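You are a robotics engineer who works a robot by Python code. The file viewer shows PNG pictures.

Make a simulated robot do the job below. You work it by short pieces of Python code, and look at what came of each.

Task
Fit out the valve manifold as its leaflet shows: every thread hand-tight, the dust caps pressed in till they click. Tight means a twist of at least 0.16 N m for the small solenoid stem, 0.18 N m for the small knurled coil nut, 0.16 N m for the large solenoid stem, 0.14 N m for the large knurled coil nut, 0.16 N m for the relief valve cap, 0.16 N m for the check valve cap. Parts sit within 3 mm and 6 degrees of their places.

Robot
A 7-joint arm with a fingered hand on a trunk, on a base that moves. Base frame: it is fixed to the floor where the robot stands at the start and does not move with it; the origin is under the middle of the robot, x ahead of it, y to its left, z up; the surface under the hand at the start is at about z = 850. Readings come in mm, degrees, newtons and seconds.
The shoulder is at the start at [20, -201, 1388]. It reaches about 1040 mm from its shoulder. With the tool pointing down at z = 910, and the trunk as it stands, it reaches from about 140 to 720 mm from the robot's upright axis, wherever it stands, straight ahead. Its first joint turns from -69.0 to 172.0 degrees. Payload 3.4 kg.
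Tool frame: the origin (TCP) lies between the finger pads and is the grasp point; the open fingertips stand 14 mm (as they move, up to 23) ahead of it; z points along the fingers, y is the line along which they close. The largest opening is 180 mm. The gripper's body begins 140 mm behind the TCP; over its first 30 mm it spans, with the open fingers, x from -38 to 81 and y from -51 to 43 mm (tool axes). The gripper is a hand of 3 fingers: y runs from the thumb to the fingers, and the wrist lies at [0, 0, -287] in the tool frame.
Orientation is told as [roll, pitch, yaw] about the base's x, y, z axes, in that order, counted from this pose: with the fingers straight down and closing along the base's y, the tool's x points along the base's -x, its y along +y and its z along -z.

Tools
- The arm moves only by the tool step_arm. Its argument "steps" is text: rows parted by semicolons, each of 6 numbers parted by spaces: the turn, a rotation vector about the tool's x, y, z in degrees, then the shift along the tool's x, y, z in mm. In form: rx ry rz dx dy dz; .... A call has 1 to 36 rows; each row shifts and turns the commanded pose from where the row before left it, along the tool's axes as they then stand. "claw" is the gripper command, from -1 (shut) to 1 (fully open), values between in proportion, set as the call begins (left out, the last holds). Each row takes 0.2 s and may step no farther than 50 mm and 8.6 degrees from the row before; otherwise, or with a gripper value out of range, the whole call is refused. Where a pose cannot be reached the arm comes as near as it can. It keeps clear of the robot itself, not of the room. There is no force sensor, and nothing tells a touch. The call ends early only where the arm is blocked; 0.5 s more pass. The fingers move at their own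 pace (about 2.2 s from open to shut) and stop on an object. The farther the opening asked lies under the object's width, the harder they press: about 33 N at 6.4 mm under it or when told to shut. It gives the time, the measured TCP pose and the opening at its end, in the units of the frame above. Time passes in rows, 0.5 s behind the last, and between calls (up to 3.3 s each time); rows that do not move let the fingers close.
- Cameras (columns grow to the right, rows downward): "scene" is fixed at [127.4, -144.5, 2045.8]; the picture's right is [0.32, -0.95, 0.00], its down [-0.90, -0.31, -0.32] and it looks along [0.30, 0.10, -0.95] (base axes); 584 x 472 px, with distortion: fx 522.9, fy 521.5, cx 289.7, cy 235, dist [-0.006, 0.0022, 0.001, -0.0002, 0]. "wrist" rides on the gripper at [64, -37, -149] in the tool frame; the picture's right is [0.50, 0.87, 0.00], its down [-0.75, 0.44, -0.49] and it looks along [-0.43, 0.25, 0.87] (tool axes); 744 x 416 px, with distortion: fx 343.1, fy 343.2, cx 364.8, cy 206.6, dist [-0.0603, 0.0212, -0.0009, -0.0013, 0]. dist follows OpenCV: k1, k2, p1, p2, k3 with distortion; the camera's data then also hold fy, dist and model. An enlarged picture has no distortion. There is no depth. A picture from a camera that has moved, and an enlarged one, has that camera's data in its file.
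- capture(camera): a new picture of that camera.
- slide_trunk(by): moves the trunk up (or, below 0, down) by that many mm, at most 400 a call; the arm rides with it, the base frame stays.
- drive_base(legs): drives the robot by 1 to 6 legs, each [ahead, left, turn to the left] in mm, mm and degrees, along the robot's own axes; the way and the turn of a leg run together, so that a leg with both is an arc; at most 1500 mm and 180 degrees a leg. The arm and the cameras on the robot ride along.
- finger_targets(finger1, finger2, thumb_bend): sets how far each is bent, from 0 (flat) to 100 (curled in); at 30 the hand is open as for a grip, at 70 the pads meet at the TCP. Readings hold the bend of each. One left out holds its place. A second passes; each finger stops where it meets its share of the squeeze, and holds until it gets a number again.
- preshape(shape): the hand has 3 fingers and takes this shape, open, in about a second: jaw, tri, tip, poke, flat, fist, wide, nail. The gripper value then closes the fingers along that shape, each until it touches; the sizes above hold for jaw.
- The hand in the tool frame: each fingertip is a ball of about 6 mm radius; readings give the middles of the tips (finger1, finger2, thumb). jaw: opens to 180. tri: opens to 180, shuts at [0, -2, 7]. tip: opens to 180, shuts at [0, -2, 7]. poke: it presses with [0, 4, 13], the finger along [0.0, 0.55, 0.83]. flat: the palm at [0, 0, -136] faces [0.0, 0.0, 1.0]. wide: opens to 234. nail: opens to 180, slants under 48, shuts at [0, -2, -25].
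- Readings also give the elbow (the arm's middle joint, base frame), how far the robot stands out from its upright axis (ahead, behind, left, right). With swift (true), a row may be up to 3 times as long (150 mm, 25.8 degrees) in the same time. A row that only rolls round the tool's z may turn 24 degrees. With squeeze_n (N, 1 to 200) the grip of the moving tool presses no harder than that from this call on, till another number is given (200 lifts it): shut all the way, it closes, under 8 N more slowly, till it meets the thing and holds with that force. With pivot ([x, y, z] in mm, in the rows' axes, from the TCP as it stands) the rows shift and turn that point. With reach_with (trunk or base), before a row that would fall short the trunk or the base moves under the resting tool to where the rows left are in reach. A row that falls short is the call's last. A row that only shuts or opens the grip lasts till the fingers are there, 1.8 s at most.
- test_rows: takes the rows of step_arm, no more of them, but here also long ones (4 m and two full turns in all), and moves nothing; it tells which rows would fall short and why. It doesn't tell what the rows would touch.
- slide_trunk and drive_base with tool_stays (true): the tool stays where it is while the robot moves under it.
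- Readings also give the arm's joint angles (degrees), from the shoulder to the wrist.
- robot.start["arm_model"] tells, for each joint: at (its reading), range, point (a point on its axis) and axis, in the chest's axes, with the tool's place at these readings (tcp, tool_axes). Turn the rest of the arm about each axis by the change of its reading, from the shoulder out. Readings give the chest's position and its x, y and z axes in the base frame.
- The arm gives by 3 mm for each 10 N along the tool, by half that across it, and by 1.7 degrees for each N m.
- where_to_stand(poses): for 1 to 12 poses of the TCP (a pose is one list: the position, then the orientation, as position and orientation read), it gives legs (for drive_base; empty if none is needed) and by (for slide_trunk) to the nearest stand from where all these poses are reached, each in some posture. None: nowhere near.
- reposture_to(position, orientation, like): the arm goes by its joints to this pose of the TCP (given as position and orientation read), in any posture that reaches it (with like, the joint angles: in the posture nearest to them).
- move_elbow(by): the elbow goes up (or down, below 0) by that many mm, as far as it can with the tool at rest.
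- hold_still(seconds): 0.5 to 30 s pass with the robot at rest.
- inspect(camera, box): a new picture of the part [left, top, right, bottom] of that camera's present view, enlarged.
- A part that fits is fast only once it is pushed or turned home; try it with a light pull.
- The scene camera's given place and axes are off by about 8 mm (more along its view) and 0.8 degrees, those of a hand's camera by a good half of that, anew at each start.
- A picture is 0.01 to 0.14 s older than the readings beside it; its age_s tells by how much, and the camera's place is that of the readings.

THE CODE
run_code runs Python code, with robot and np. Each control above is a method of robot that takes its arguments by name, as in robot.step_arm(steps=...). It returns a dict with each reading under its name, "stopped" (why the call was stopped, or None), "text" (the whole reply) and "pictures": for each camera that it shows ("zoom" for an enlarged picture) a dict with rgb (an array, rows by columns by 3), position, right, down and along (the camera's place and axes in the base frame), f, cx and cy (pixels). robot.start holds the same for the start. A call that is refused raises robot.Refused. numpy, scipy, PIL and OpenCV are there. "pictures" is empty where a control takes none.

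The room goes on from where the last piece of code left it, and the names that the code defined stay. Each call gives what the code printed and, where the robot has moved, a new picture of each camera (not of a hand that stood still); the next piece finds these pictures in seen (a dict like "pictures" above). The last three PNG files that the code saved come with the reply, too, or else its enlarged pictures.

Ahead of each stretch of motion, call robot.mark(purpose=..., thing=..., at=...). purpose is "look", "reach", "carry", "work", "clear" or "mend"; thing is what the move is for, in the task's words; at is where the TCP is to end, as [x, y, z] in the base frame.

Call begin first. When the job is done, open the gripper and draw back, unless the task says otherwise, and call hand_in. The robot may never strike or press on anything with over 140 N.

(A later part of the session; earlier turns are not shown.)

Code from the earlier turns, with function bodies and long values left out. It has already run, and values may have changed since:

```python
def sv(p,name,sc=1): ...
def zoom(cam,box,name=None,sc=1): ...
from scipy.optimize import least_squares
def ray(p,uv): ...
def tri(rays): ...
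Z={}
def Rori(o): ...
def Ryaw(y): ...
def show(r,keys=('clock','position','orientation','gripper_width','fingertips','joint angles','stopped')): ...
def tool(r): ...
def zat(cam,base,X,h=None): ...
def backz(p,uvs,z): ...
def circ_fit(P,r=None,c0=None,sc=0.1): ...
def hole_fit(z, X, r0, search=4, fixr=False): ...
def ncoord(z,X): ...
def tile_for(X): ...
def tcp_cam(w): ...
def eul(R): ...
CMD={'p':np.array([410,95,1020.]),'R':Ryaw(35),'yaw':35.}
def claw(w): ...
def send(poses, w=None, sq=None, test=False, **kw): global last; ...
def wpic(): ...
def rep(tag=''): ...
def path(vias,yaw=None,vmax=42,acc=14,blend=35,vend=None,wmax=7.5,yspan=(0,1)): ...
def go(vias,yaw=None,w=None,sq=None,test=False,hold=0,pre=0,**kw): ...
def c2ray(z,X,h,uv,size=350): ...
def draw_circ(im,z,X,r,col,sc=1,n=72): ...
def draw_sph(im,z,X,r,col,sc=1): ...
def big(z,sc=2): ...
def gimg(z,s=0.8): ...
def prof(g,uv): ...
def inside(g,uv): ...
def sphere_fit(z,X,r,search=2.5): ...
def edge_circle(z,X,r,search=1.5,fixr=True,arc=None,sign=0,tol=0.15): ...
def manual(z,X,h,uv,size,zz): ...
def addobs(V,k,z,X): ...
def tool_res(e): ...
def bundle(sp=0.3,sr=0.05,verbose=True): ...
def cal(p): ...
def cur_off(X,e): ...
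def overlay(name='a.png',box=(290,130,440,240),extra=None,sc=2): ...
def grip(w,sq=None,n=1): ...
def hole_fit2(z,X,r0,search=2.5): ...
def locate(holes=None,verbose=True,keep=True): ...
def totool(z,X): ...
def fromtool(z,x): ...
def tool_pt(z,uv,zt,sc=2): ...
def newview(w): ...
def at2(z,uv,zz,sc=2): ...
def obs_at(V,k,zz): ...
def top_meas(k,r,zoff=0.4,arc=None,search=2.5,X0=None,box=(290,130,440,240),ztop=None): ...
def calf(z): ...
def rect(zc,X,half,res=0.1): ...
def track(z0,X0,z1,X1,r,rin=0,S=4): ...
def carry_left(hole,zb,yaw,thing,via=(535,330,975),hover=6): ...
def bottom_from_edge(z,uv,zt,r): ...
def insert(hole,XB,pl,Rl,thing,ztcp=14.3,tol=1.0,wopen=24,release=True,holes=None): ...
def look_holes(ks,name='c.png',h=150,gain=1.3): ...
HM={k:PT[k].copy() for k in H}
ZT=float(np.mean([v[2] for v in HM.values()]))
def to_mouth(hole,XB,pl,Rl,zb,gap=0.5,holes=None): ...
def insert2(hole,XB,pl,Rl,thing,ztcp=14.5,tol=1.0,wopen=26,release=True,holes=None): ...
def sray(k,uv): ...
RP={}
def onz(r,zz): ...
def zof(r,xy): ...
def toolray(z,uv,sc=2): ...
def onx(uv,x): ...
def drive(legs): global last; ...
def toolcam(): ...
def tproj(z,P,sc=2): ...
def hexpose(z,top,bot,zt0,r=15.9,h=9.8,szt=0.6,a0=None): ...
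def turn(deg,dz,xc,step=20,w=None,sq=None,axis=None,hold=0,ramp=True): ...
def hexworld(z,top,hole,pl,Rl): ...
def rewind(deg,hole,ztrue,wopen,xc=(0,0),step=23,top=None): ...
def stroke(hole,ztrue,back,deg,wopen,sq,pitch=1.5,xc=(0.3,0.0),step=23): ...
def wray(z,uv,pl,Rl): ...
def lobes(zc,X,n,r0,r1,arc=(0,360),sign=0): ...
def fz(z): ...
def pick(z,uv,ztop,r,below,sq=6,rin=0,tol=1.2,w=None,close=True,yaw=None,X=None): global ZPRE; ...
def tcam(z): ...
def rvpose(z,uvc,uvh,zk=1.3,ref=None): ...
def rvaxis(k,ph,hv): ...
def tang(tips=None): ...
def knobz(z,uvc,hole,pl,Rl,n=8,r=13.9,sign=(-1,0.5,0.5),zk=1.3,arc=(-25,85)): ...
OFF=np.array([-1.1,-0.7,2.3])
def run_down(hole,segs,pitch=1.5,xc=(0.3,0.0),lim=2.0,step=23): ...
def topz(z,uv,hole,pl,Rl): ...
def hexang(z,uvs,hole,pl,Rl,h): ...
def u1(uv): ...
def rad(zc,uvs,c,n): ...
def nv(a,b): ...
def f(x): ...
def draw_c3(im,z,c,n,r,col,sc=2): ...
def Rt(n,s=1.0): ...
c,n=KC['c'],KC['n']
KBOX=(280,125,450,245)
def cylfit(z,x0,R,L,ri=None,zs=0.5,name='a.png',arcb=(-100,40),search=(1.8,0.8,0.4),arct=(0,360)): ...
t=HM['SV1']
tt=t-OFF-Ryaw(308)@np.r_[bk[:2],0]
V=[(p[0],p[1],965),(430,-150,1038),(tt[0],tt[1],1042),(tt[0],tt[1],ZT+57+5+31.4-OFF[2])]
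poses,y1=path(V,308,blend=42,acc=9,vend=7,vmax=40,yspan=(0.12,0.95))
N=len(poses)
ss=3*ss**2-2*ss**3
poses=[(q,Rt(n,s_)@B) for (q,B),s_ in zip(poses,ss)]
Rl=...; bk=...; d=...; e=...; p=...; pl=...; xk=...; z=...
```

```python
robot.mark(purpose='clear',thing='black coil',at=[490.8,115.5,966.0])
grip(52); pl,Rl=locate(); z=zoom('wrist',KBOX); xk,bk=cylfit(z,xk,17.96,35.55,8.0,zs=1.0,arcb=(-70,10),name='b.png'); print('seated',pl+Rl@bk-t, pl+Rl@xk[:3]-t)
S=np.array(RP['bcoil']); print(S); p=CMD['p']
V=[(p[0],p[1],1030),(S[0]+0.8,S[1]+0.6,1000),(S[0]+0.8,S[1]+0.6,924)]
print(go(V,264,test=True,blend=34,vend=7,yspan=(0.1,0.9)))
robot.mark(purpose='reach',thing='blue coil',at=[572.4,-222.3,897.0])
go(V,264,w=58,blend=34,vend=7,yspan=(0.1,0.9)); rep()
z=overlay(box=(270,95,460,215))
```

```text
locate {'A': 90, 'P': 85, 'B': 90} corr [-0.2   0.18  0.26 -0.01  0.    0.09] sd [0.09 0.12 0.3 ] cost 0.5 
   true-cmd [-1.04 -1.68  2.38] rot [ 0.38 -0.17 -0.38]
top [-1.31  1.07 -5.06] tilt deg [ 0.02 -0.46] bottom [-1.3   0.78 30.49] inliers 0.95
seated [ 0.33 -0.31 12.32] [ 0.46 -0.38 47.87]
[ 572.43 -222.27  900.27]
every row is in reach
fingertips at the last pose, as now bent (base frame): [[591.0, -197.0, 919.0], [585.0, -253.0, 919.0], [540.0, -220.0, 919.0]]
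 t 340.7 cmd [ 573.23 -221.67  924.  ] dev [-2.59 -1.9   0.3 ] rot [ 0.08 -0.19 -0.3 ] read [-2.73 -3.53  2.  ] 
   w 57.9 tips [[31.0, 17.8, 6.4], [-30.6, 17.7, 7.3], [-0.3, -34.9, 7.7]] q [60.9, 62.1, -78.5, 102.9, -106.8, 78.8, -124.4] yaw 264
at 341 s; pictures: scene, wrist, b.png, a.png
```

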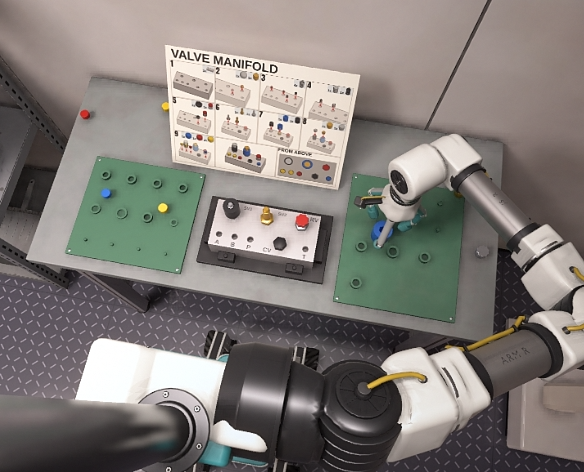

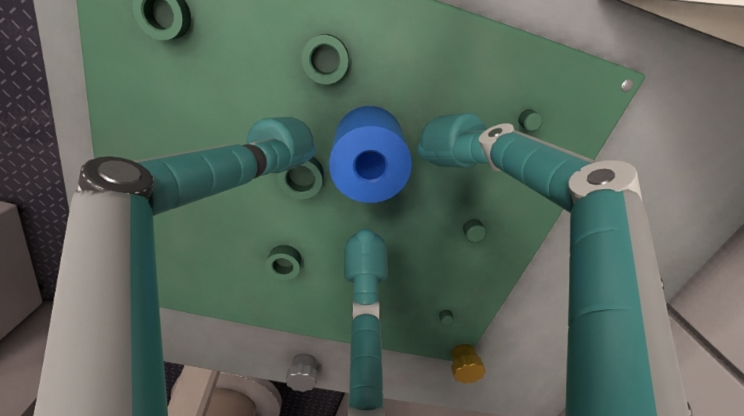

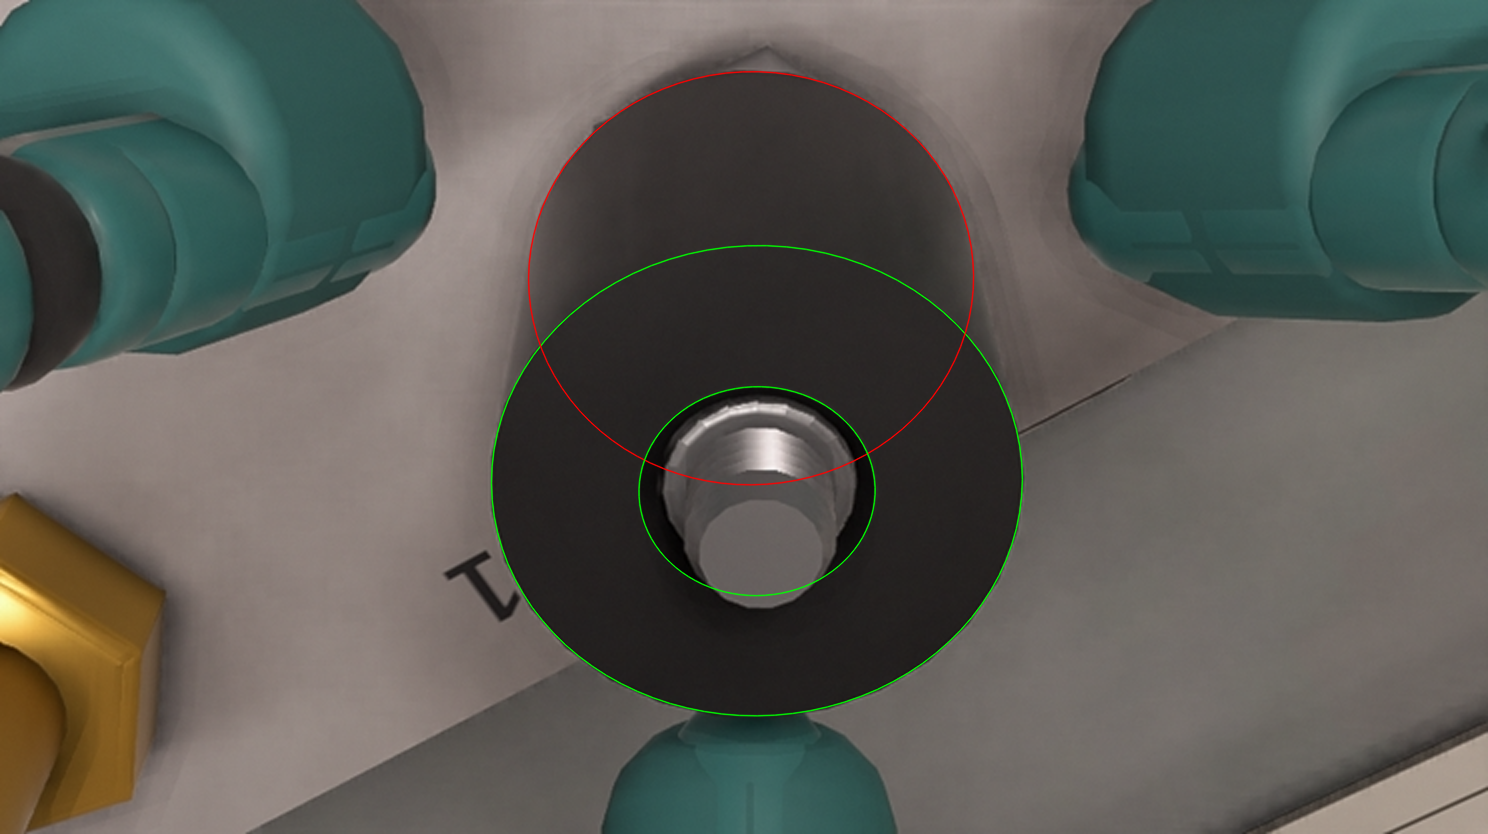

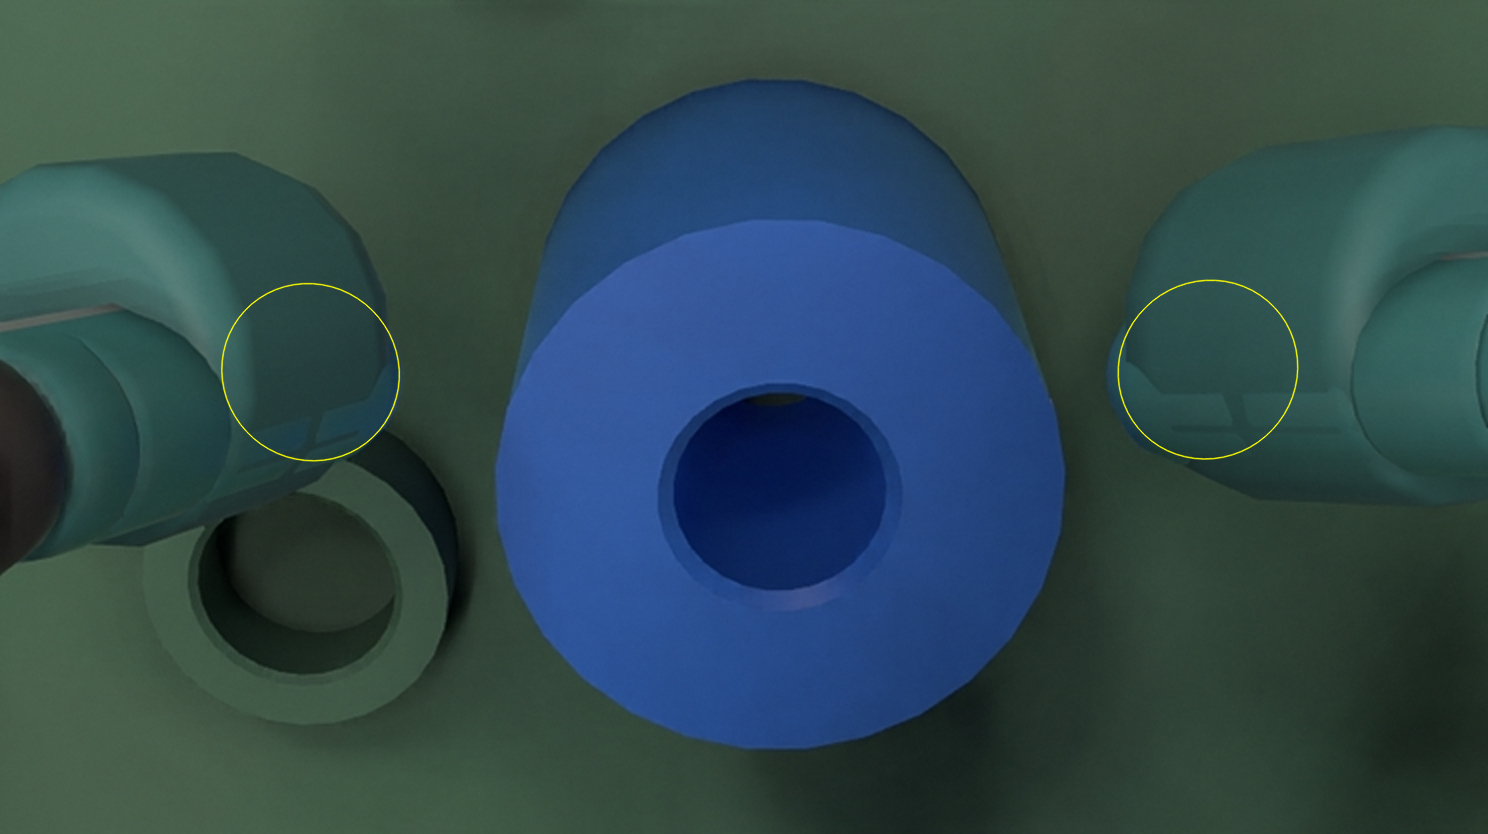

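```python
zc=calf(z); print(zc['tcp'])
TO=[(496,470),(532,350),(620,268),(750,219),(825,221),(945,268),(1028,345),(1065,472),(1047,585),(972,680),(868,737),(748,748),(632,715),(545,637)]
TI=[(658,495),(700,410),(780,382),(860,410),(902,495),(870,578),(780,611),(692,578)]
BO=[(570,190),(645,117),(750,79),(805,80),(905,118),(975,190)]
def f(x):
    c=x[:3]; n=nv(x[3],x[4]); R,ri,L=x[5:8]; b=c-L*n
    return np.r_[(rad(zc,TO,c,n)-R)/0.15,(rad(zc,TI,c,n)-ri)/0.15,(rad(zc,BO,b,n)-R)/0.15,(b[2]-858.6)/0.3]
s=least_squares(f,[572,-222,902,0,0,22,9.5,44]); x=s.x; print(x,s.cost); BC=x.copy()
wc=cal(wpic()); ZN={k:calf(zat('wrist',wc,np.array(RP[k]))) for k in ('snut','bnut')}
sv(np.vstack([ZN['snut']['rgb'],ZN['bnut']['rgb']]),'b.png')
```

```text
[ 570.63 -223.56  925.33]
[ 572.16 -221.17  902.92   -0.      0.     22.09    9.53   44.31] 6.684422832413187
at 341 s; pictures: b.png
```

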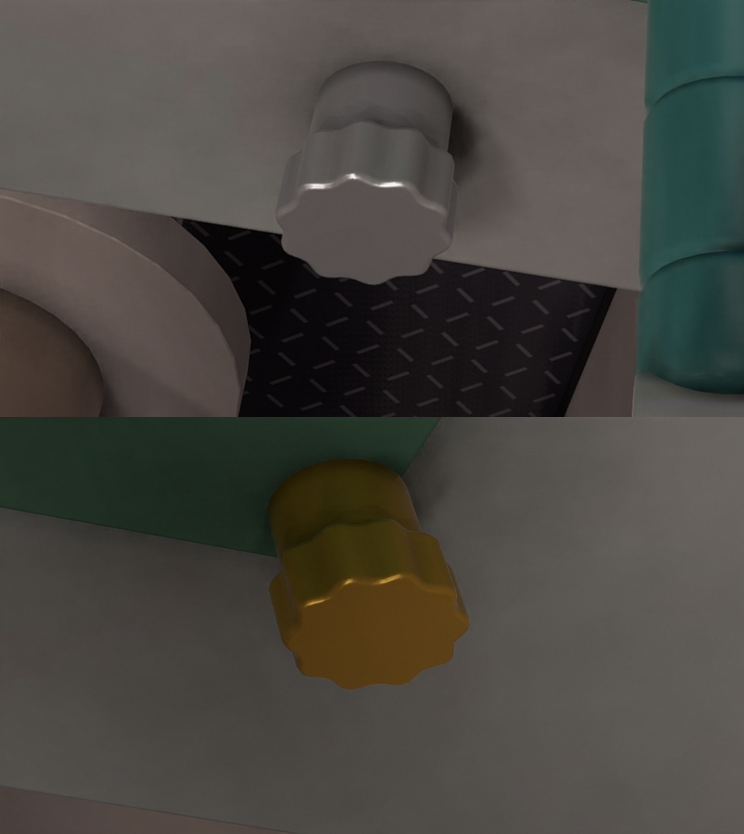

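```python
c=BC[:3]; dev=0.55*(zc['tcp']-CMD['p'])+0.45*OFF; print(dev)
go([c+[0,0,-5]-dev],vmax=9,acc=5,vend=3)
BBOX=(270,125,460,250); z=zoom('wrist',BBOX); zc=calf(z); x0=zc['tR'].T@(c-zc['tcp'])
xb,bb=cylfit(z,np.r_[x0,0,0],22.05,44.2,9.5,zs=1.0,arcb=(-90,30),name='b.png')
if np.hypot(xb[0],xb[1]-0.5)<1.8:
    grip(0,9); z=zoom('wrist',BBOX); xb,bb=cylfit(z,xb,22.05,44.2,9.5,zs=1.0,arcb=(-70,10))
rep()
```

```text
[-1.83 -1.36  1.5 ]
top [-0.32 -0.27 -4.24] tilt deg [-0.31 -0.13] bottom [-0.56 -0.37 39.96] inliers 0.99
top [ 0.01 -0.09 -4.65] tilt deg [-0.23 -0.2 ] bottom [-0.16 -0.25 39.55] inliers 0.99
 t 343.8 cmd [ 573.99 -219.81  896.42] dev [-1.93 -2.08  1.59] rot [ 0.17 -0.21 -0.23] read [-0.39 -2.29  2.48] 
   w 39.9 tips [[22.9, 13.0, 8.0], [-21.8, 12.0, 7.2], [0.6, -25.8, 7.4]] q [58.9, 60.6, -79.3, 100.6, -108.5, 76.3, -124.7] yaw 264
at 344 s; pictures: scene, wrist, b.png, a.png
```

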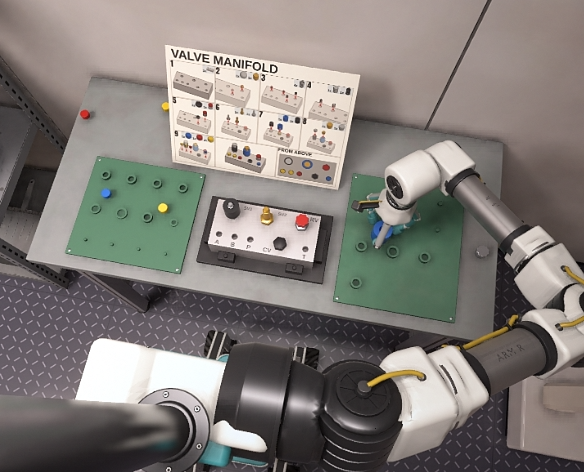

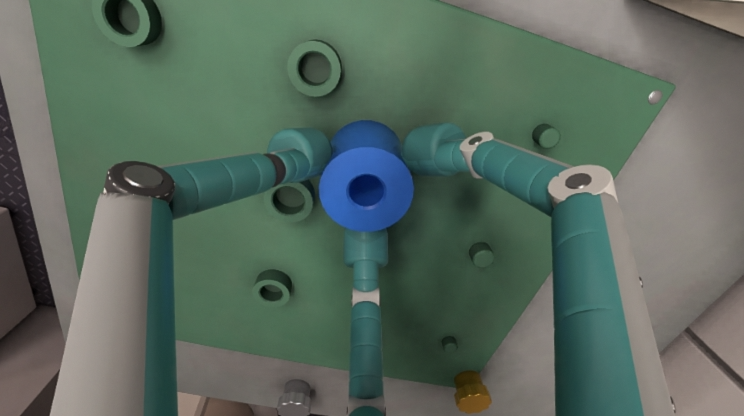

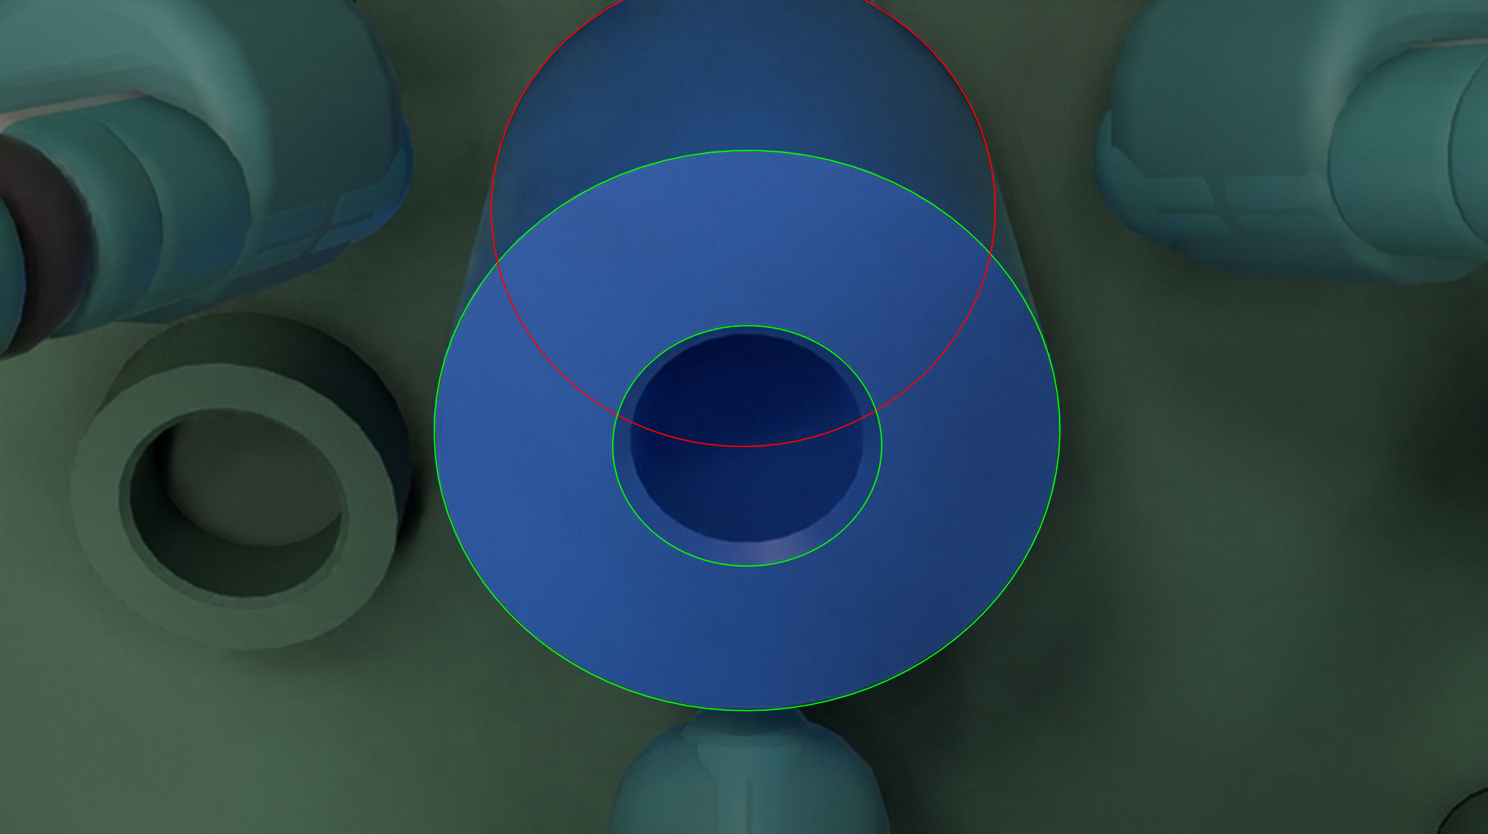

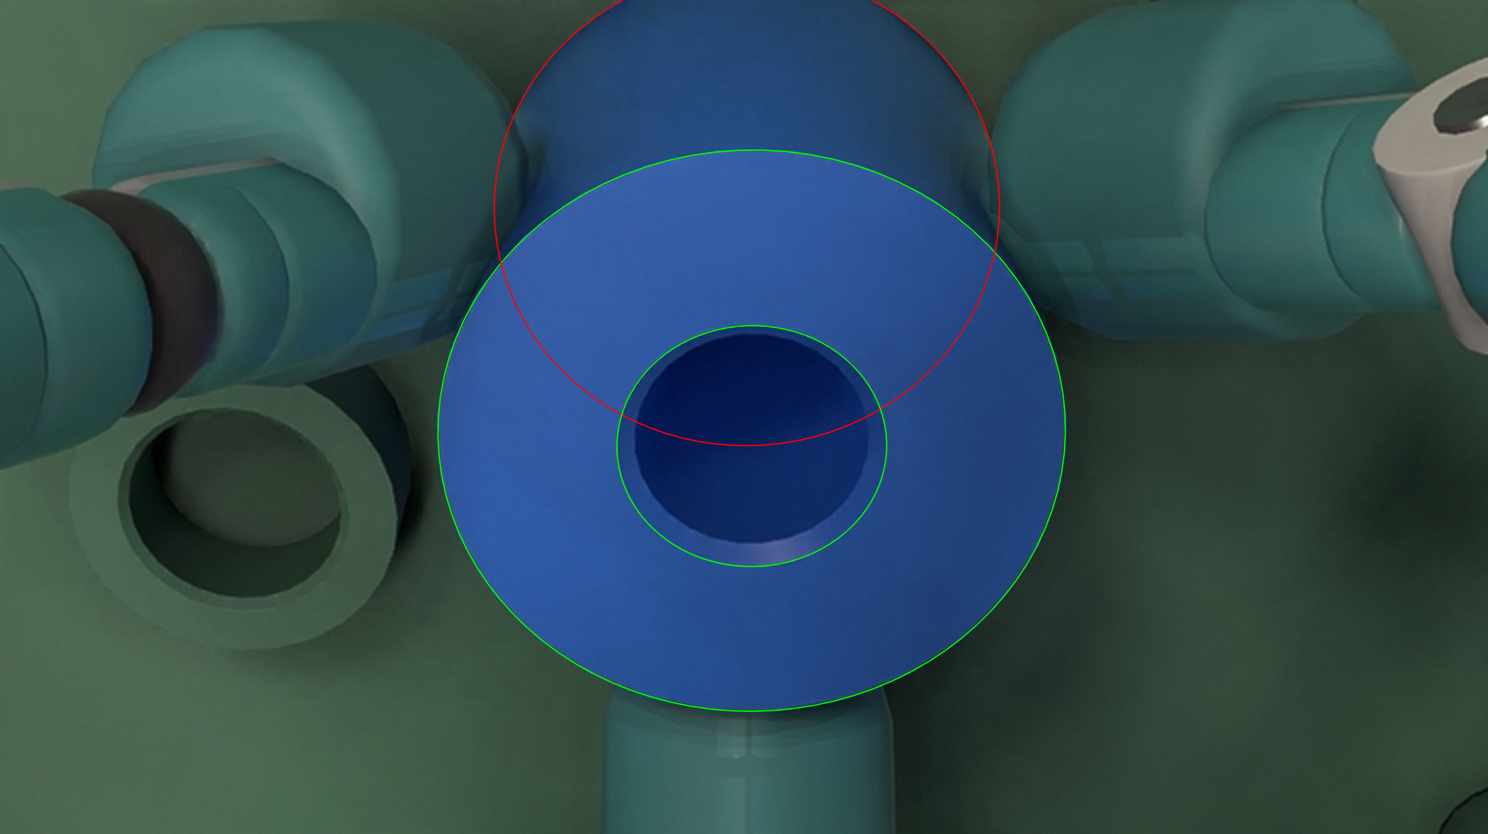

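```python
t=HM['SV2']; p=CMD['p'].copy(); OFF[:]=[-1.0,-0.8,1.5]
robot.mark(purpose='carry',thing='blue coil',at=[float(t[0]),float(t[1]),ZT+52])
tt=t-OFF-Ryaw(282)@np.r_[bb[:2],0]
V=[(p[0],p[1],1000),(540,-100,1056),(tt[0],tt[1],1058),(tt[0],tt[1],ZT+65+5+39.6-OFF[2])]
print(go(V,282,test=True,blend=42,acc=9,vend=7))
go(V,282,sq=11,blend=42,acc=9,vend=7); rep(); pl,Rl=locate(); print(pl-t)
BBOX=(270,115,460,245); z=zoom('wrist',BBOX); xb,bb=cylfit(z,xb,22.05,44.2,9.5,zs=1.0,arcb=(-70,10)); e=pl+Rl@bb-t; print(e)
```

```text
every row is in reach
fingertips at the last pose, as now bent (base frame): [[511.0, 60.0, 1026.0], [519.0, 17.0, 1026.0], [478.0, 30.0, 1026.0]]
 t 347.3 cmd [ 503.74   37.29 1030.78] dev [ 0.03 -0.71  1.16] rot [0.14 0.03 0.13] read [-0.94 -0.79  1.32] 
   w 39.4 tips [[22.9, 13.0, 8.0], [-21.8, 12.7, 6.7], [0.8, -24.2, 6.2]] q [72.9, 28.7, -79.4, 106.3, -104.0, 96.3, -108.3] yaw 282
locate {'P': 90} corr [-0.76 -0.74  0.1  -0.01  0.01  0.01] sd [0.21 0.25 1.  ] cost 0.5 
   true-cmd [-0.72 -1.45  1.25] rot [0.13 0.04 0.14]
[  0.48  -0.44 109.35]
top [ 0.03  0.57 -4.06] tilt deg [ 0.24 -0.75] bottom [ 0.21 -0.01 40.13] inliers 0.87
[ 0.4  -0.14 69.22]
at 347 s; pictures: scene, wrist, a.png
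```

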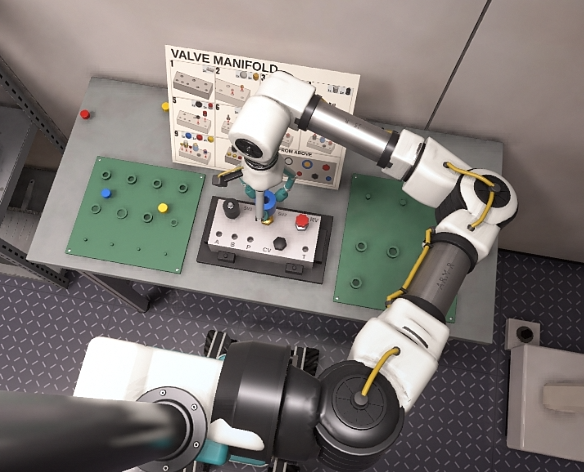

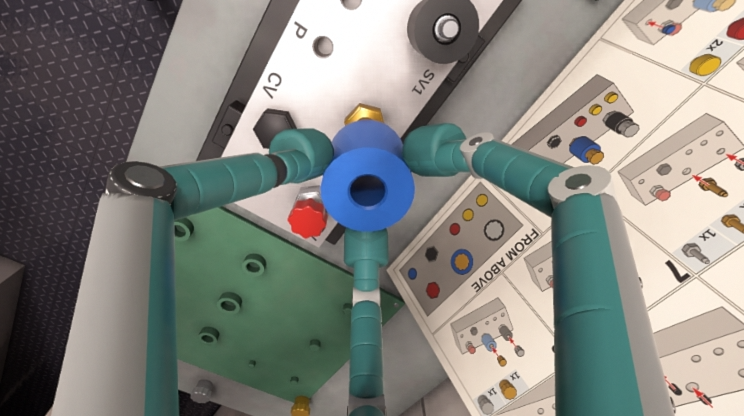

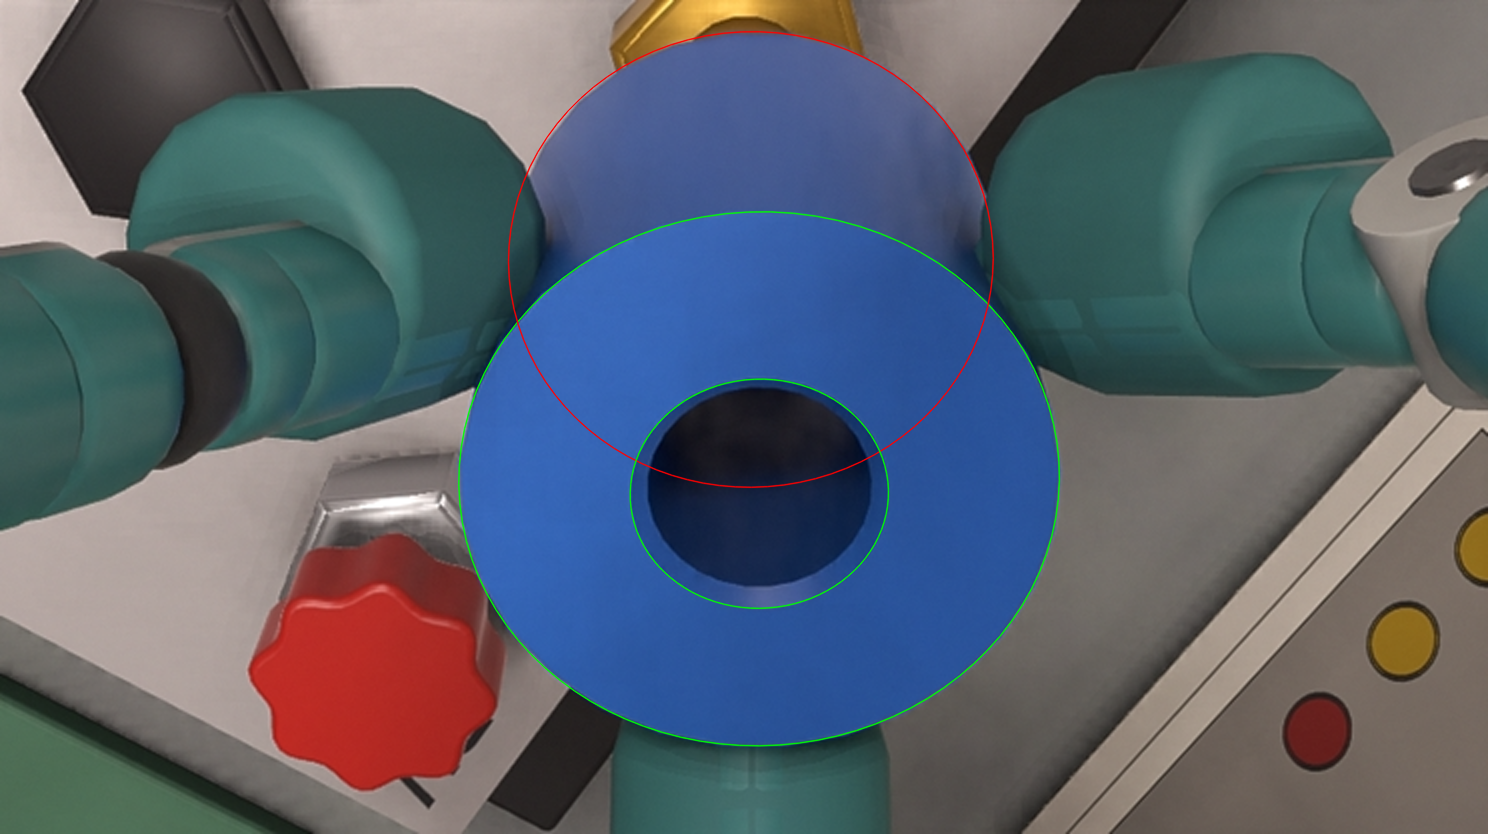

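```python
p=CMD['p'].copy(); d=-0.6*e[:2]
go([p+np.r_[d,-3],p+np.r_[d,50-e[2]]],vmax=5,acc=3,vend=3,blend=1)
pl,Rl=locate(); z=zoom('wrist',BBOX); xb,bb=cylfit(z,xb,22.05,44.2,9.5,zs=1.0,arcb=(-70,10)); e=pl+Rl@bb-t; print(e)
if e[2]<52.2:
    p=CMD['p'].copy(); d=-0.5*e[:2]
    go([p+np.r_[d,10.9-e[2]]],vmax=9,acc=4,vend=2.5)
    pl,Rl=locate(); z=zoom('wrist',BBOX); xb,bb=cylfit(z,xb,22.05,44.2,9.5,zs=1.0,arcb=(-70,10)); e=pl+Rl@bb-t; print(e)
rep()
```

```text
locate {'P': 90} corr [-1.96  0.45 -0.03  0.01  0.01 -0.  ] sd [0.18 0.24 0.99] cost 1.3 
   true-cmd [-1.62 -1.04  2.87] rot [ 0.08 -0.02  0.12]
top [-0.23  0.81 -3.92] tilt deg [ 0.14 -0.22] bottom [-0.12  0.64 40.28] inliers 0.92
[ 0.01  0.12 51.47]
locate {'P': 90, 'T': 82} corr [-0.33 -0.21  0.29 -0.01  0.   -0.  ] sd [0.11 0.11 0.29] cost 0.1 
   true-cmd [-1.65 -1.36  2.78] rot [ 0.13 -0.01  0.13]
top [-0.01  0.97 -4.19] tilt deg [ 0.19 -0.16] bottom [ 0.13  0.84 40.01] inliers 0.90
[ 0.11  0.07 11.08]
 t 350.6 cmd [503.49  37.31 970.99] dev [-1.32 -1.15  2.49] rot [ 0.13 -0.01  0.13] read [-1.89 -1.21  3.31] 
   w 39.5 tips [[21.7, 14.3, 6.2], [-21.8, 12.7, 6.7], [0.7, -24.0, 5.7]] q [68.7, 28.8, -82.7, 104.3, -109.1, 91.4, -109.7] yaw 282
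at 351 s; pictures: scene, wrist, a.png
```

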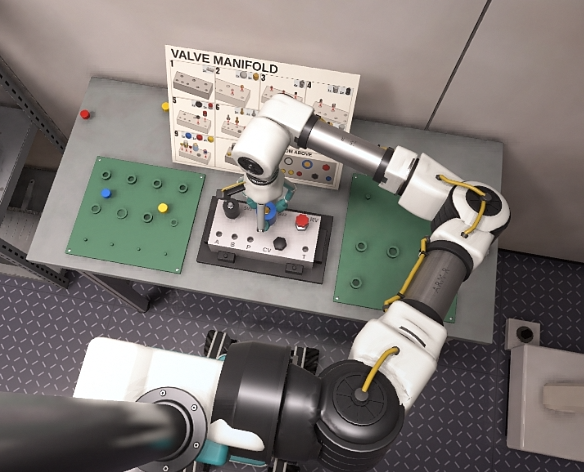

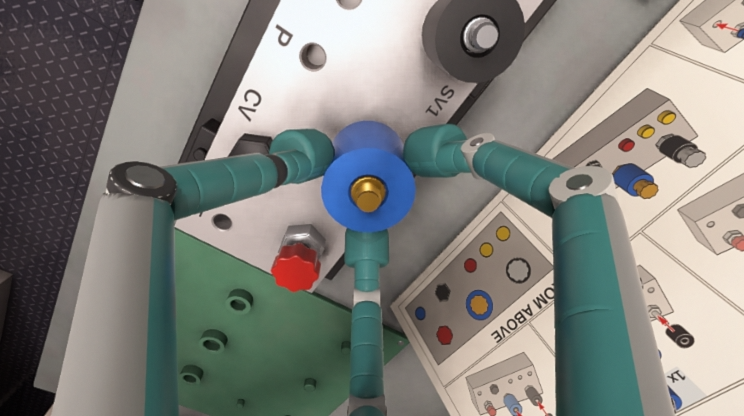

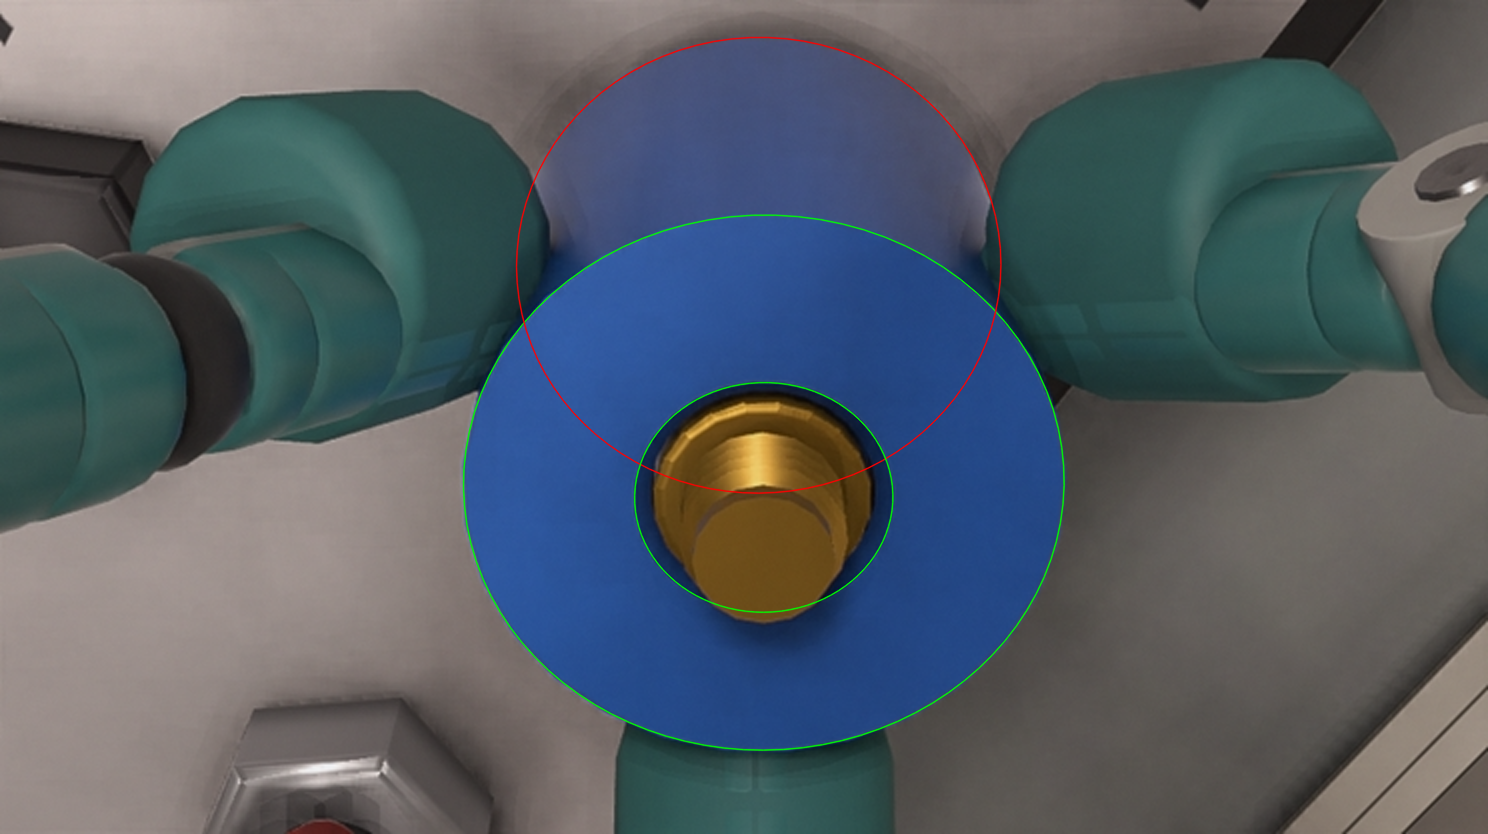

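```python
robot.mark(purpose='clear',thing='blue coil',at=[502.5,36.3,974.0])
grip(55); pl,Rl=locate(); z=zoom('wrist',BBOX); xb,bb=cylfit(z,xb,22.05,44.2,9.5,zs=1.0,arcb=(-70,10),name='b.png'); print('seated',pl+Rl@bb-t, pl+Rl@xb[:3]-t)
for k,uv in (('snut',(365,231)),('bnut',(377,632-417))):
    zs_=cal(Z[k]); X=np.array(RP[k]); r1=(np.array(zs_['position']),(X-zs_['position'])/np.linalg.norm(X-zs_['position']))
    print(k,tri([r1,ray(ZN[k],np.array(uv,float))]))
sv(np.hstack([Z['snut']['rgb'],Z['bnut']['rgb']]),'a.png')
```

```text
locate {'P': 90, 'T': 81} corr [ 0.14 -1.07  0.34 -0.01  0.    0.04] sd [0.1  0.1  0.29] cost 0.6 
   true-cmd [-1.51 -2.75  1.29] rot [0.26 0.13 0.08]
top [ 1.2   1.08 -5.86] tilt deg [-0.02  0.02] bottom [ 1.19  1.1  38.34] inliers 0.93
seated [ 0.19 -0.16 11.26] [ 0.27 -0.35 55.46]
snut (array([ 607.88, -459.51,  874.58]), [0.4464875416262057, 0.44648754162635096])
bnut (array([ 740.63, -376.36,  882.23]), [0.7551384849850111, 0.7551384849850419])
at 352 s; pictures: scene, wrist, b.png, a.png
```

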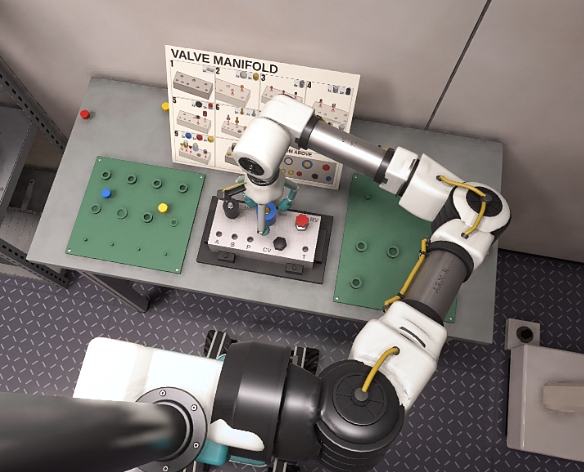

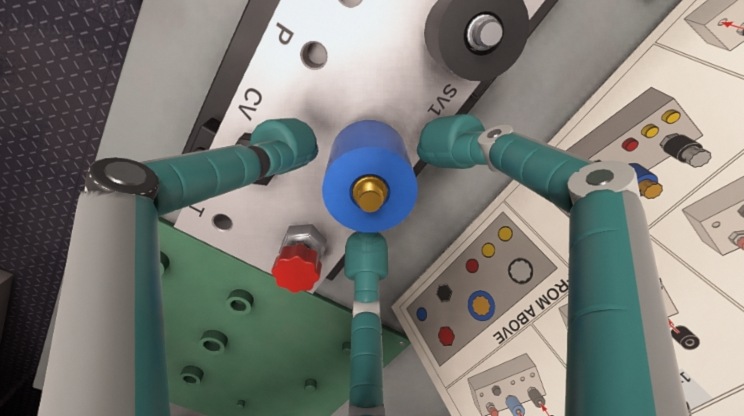

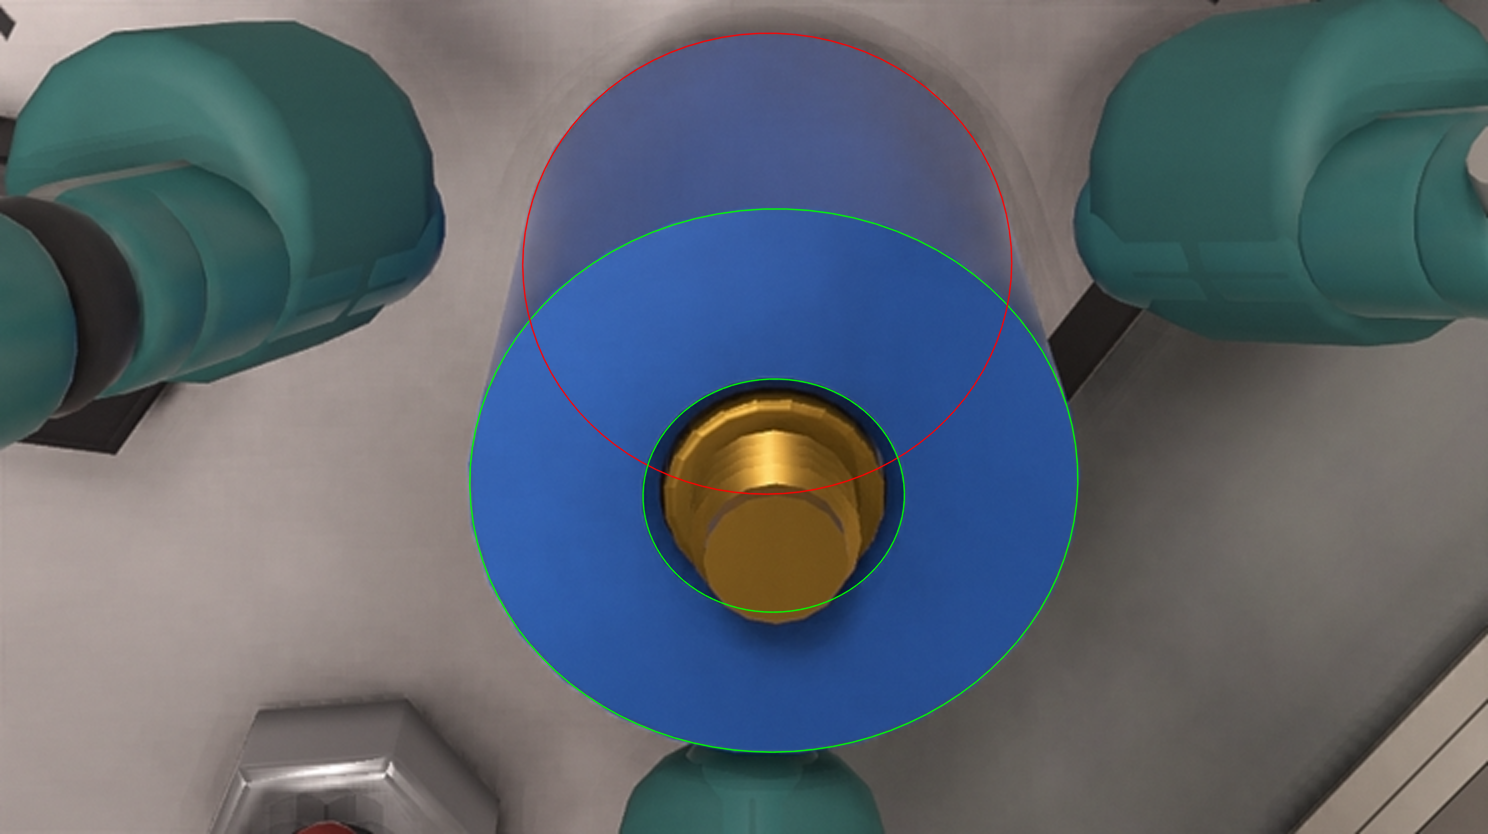

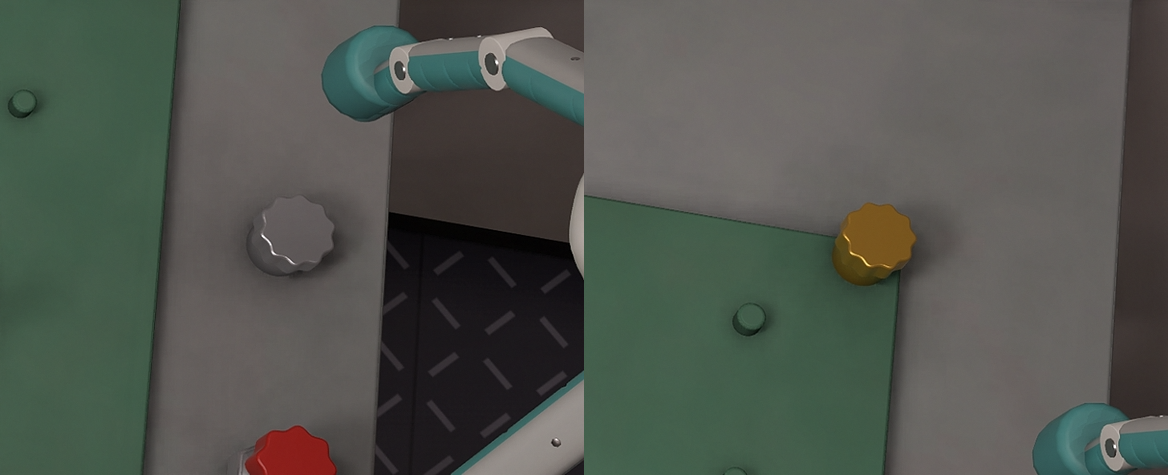

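```python
S=np.array([607.9,-459.5,874.6]); p=CMD['p']
V=[(p[0],p[1],1036),(S[0]+1.2,S[1]+1.2,975),(S[0]+1.2,S[1]+1.2,899)]
print(go(V,255,test=True,blend=34,vend=7,yspan=(0.1,0.9)))
robot.mark(purpose='reach',thing='small knurled coil nut',at=[607.9,-459.5,876.0])
poses,y1=path(V,255,blend=34,vend=7,yspan=(0.1,0.9)); print(len(poses),[np.round(q[0]) for q in poses[:5]])
send(poses); CMD['yaw']=y1; rep()
z=overlay(box=(290,105,440,215))
```

```text
every row is in reach
fingertips at the last pose, as now bent (base frame): [[631.0, -435.0, 894.0], [616.0, -492.0, 893.0], [574.0, -451.0, 894.0]]
20 [array([503.,  37., 979.]), array([ 503.,   37., 1000.]), array([ 506.,   24., 1030.]), array([ 514.,  -14., 1030.]), array([ 523.,  -53., 1025.])]
 t 357.1 cmd [ 609.1 -458.3  899. ] dev [-3.06 -2.49  2.45] rot [ 0.05 -0.34 -0.07] read [-2.1 -2.8  3.2] 
   w 54.2 tips [[29.3, 17.1, 6.7], [-29.0, 16.7, 7.6], [0.3, -33.0, 6.8]] q [58.1, 77.2, -80.4, 81.6, -94.3, 67.3, -151.9] yaw 255
at 357 s; pictures: scene, wrist, a.png
```

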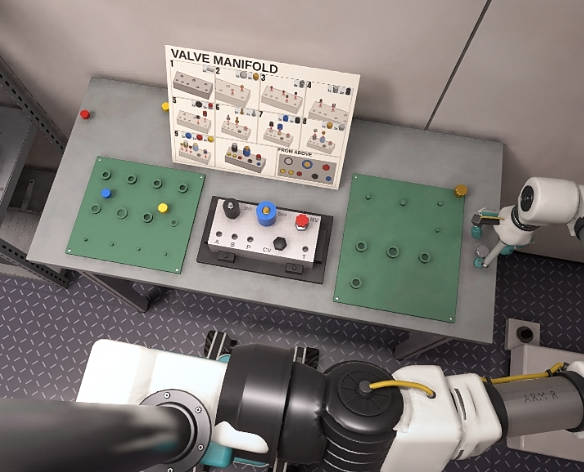

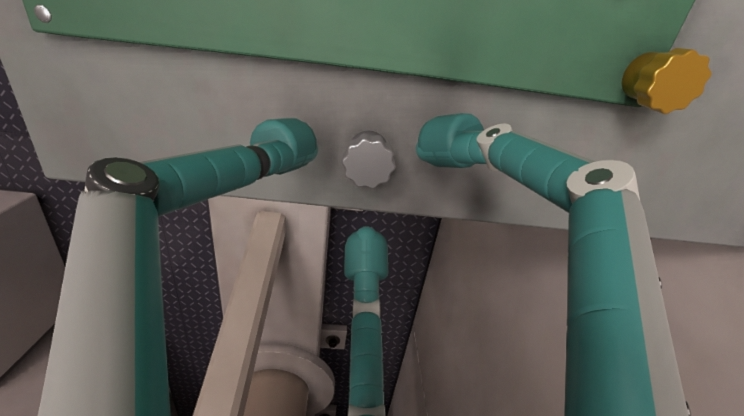

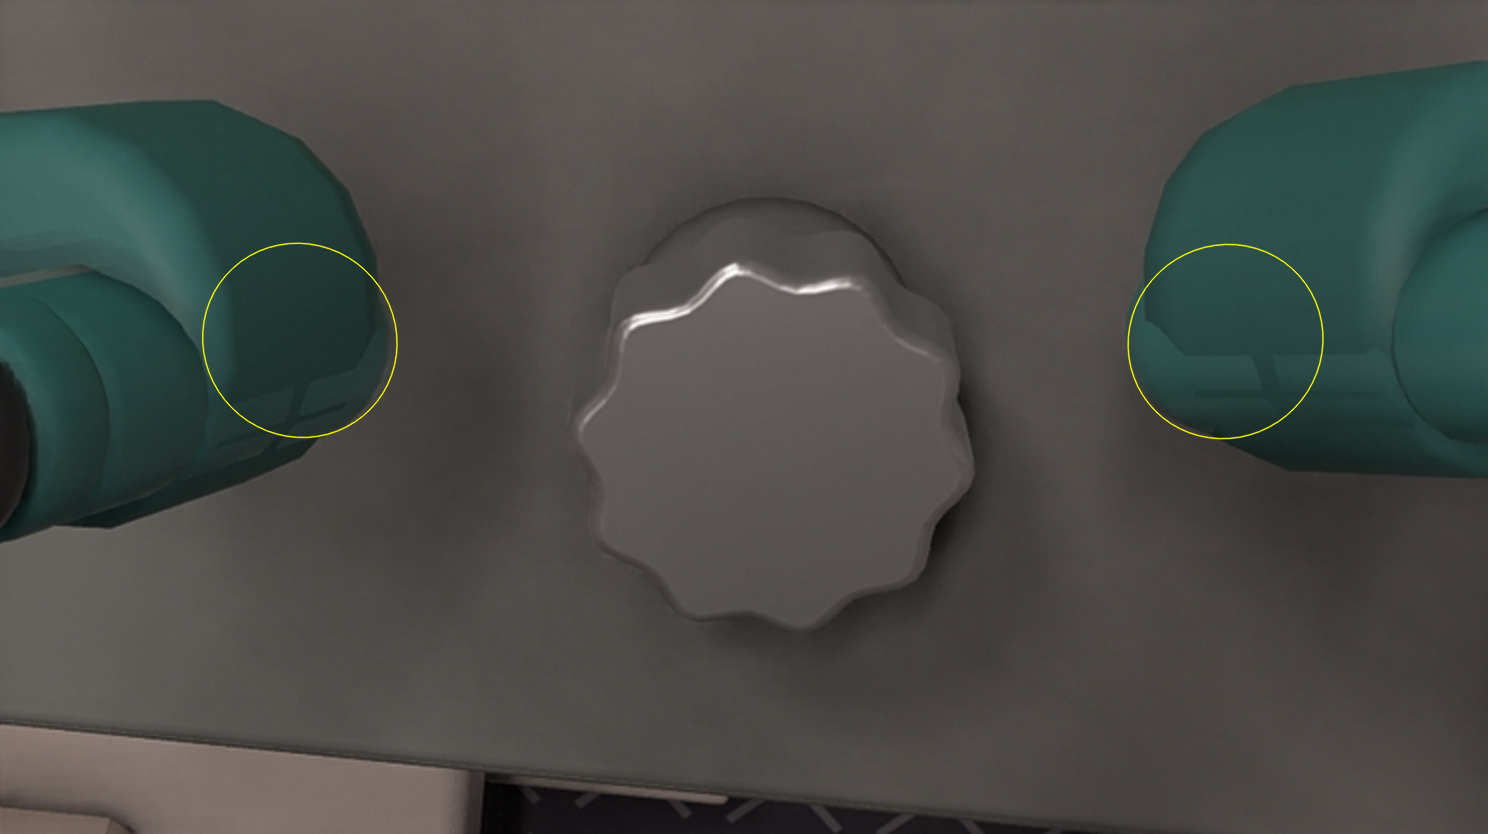

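```python
zc=calf(z); print(zc['tcp']); X,res=tri([ray(zc,u1((772,447))),ray(ZN['snut'],np.array([365,231.]))]); print(X,res)
f=lobes(zc,at2(zc,(772,447),874.0),10,11.5,15.5); print(f)
pts=np.array([at2(zc,uv,850.7) for uv in [(648,262),(690,219),(765,197),(840,215),(900,285)]]); print(np.linalg.norm(pts[:,:2]-f[0][:2],axis=1))
zz=ZN['snut']; 
for uv in [(353,176),(356,122),(410,186),(412,129)]:
    ra=ray(zz,np.array(uv,float)); zs_=np.arange(850,880,0.05); d=[np.linalg.norm(onz(ra,q)[:2]-f[0][:2]) for q in zs_]; i=np.argmin(np.abs(np.array(d)-14.0)+ (np.gradient(d)<0)*100); print(uv,zs_[i],d[i])
ZB2=calf(zat('wrist',cal(wpic()),np.array([740.6,-376.4,878.]))); sv(ZB2,'b.png',2)
print(tri([ray(ZN['bnut'],np.array([377,215.])),ray(cal(wpic()),np.array([679,80.]))]))
```

```text
[ 606.04 -460.79  901.38]
[ 607.6  -458.59  875.41] [0.46816520189188704, 0.46816520189176436]
(array([ 607.92, -459.96,  874.  ]), np.float64(13.46731535228065), np.float64(0.7421047020333389), np.float64(7.485591354719064), np.float64(0.5833333333333334))
[12.11 12.37 12.3  12.05 11.39]
(353, 176) 874.199999999978 13.998011180400848
(356, 122) 864.299999999987 13.984974741737176
(410, 186) 873.9499999999782 14.027847358691178
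(412, 129) 864.0499999999872 14.028847754948602
(array([ 739.86, -375.2 ,  882.71]), [0.7916104785246217, 0.791610478524325])
at 357 s; pictures: b.png
```

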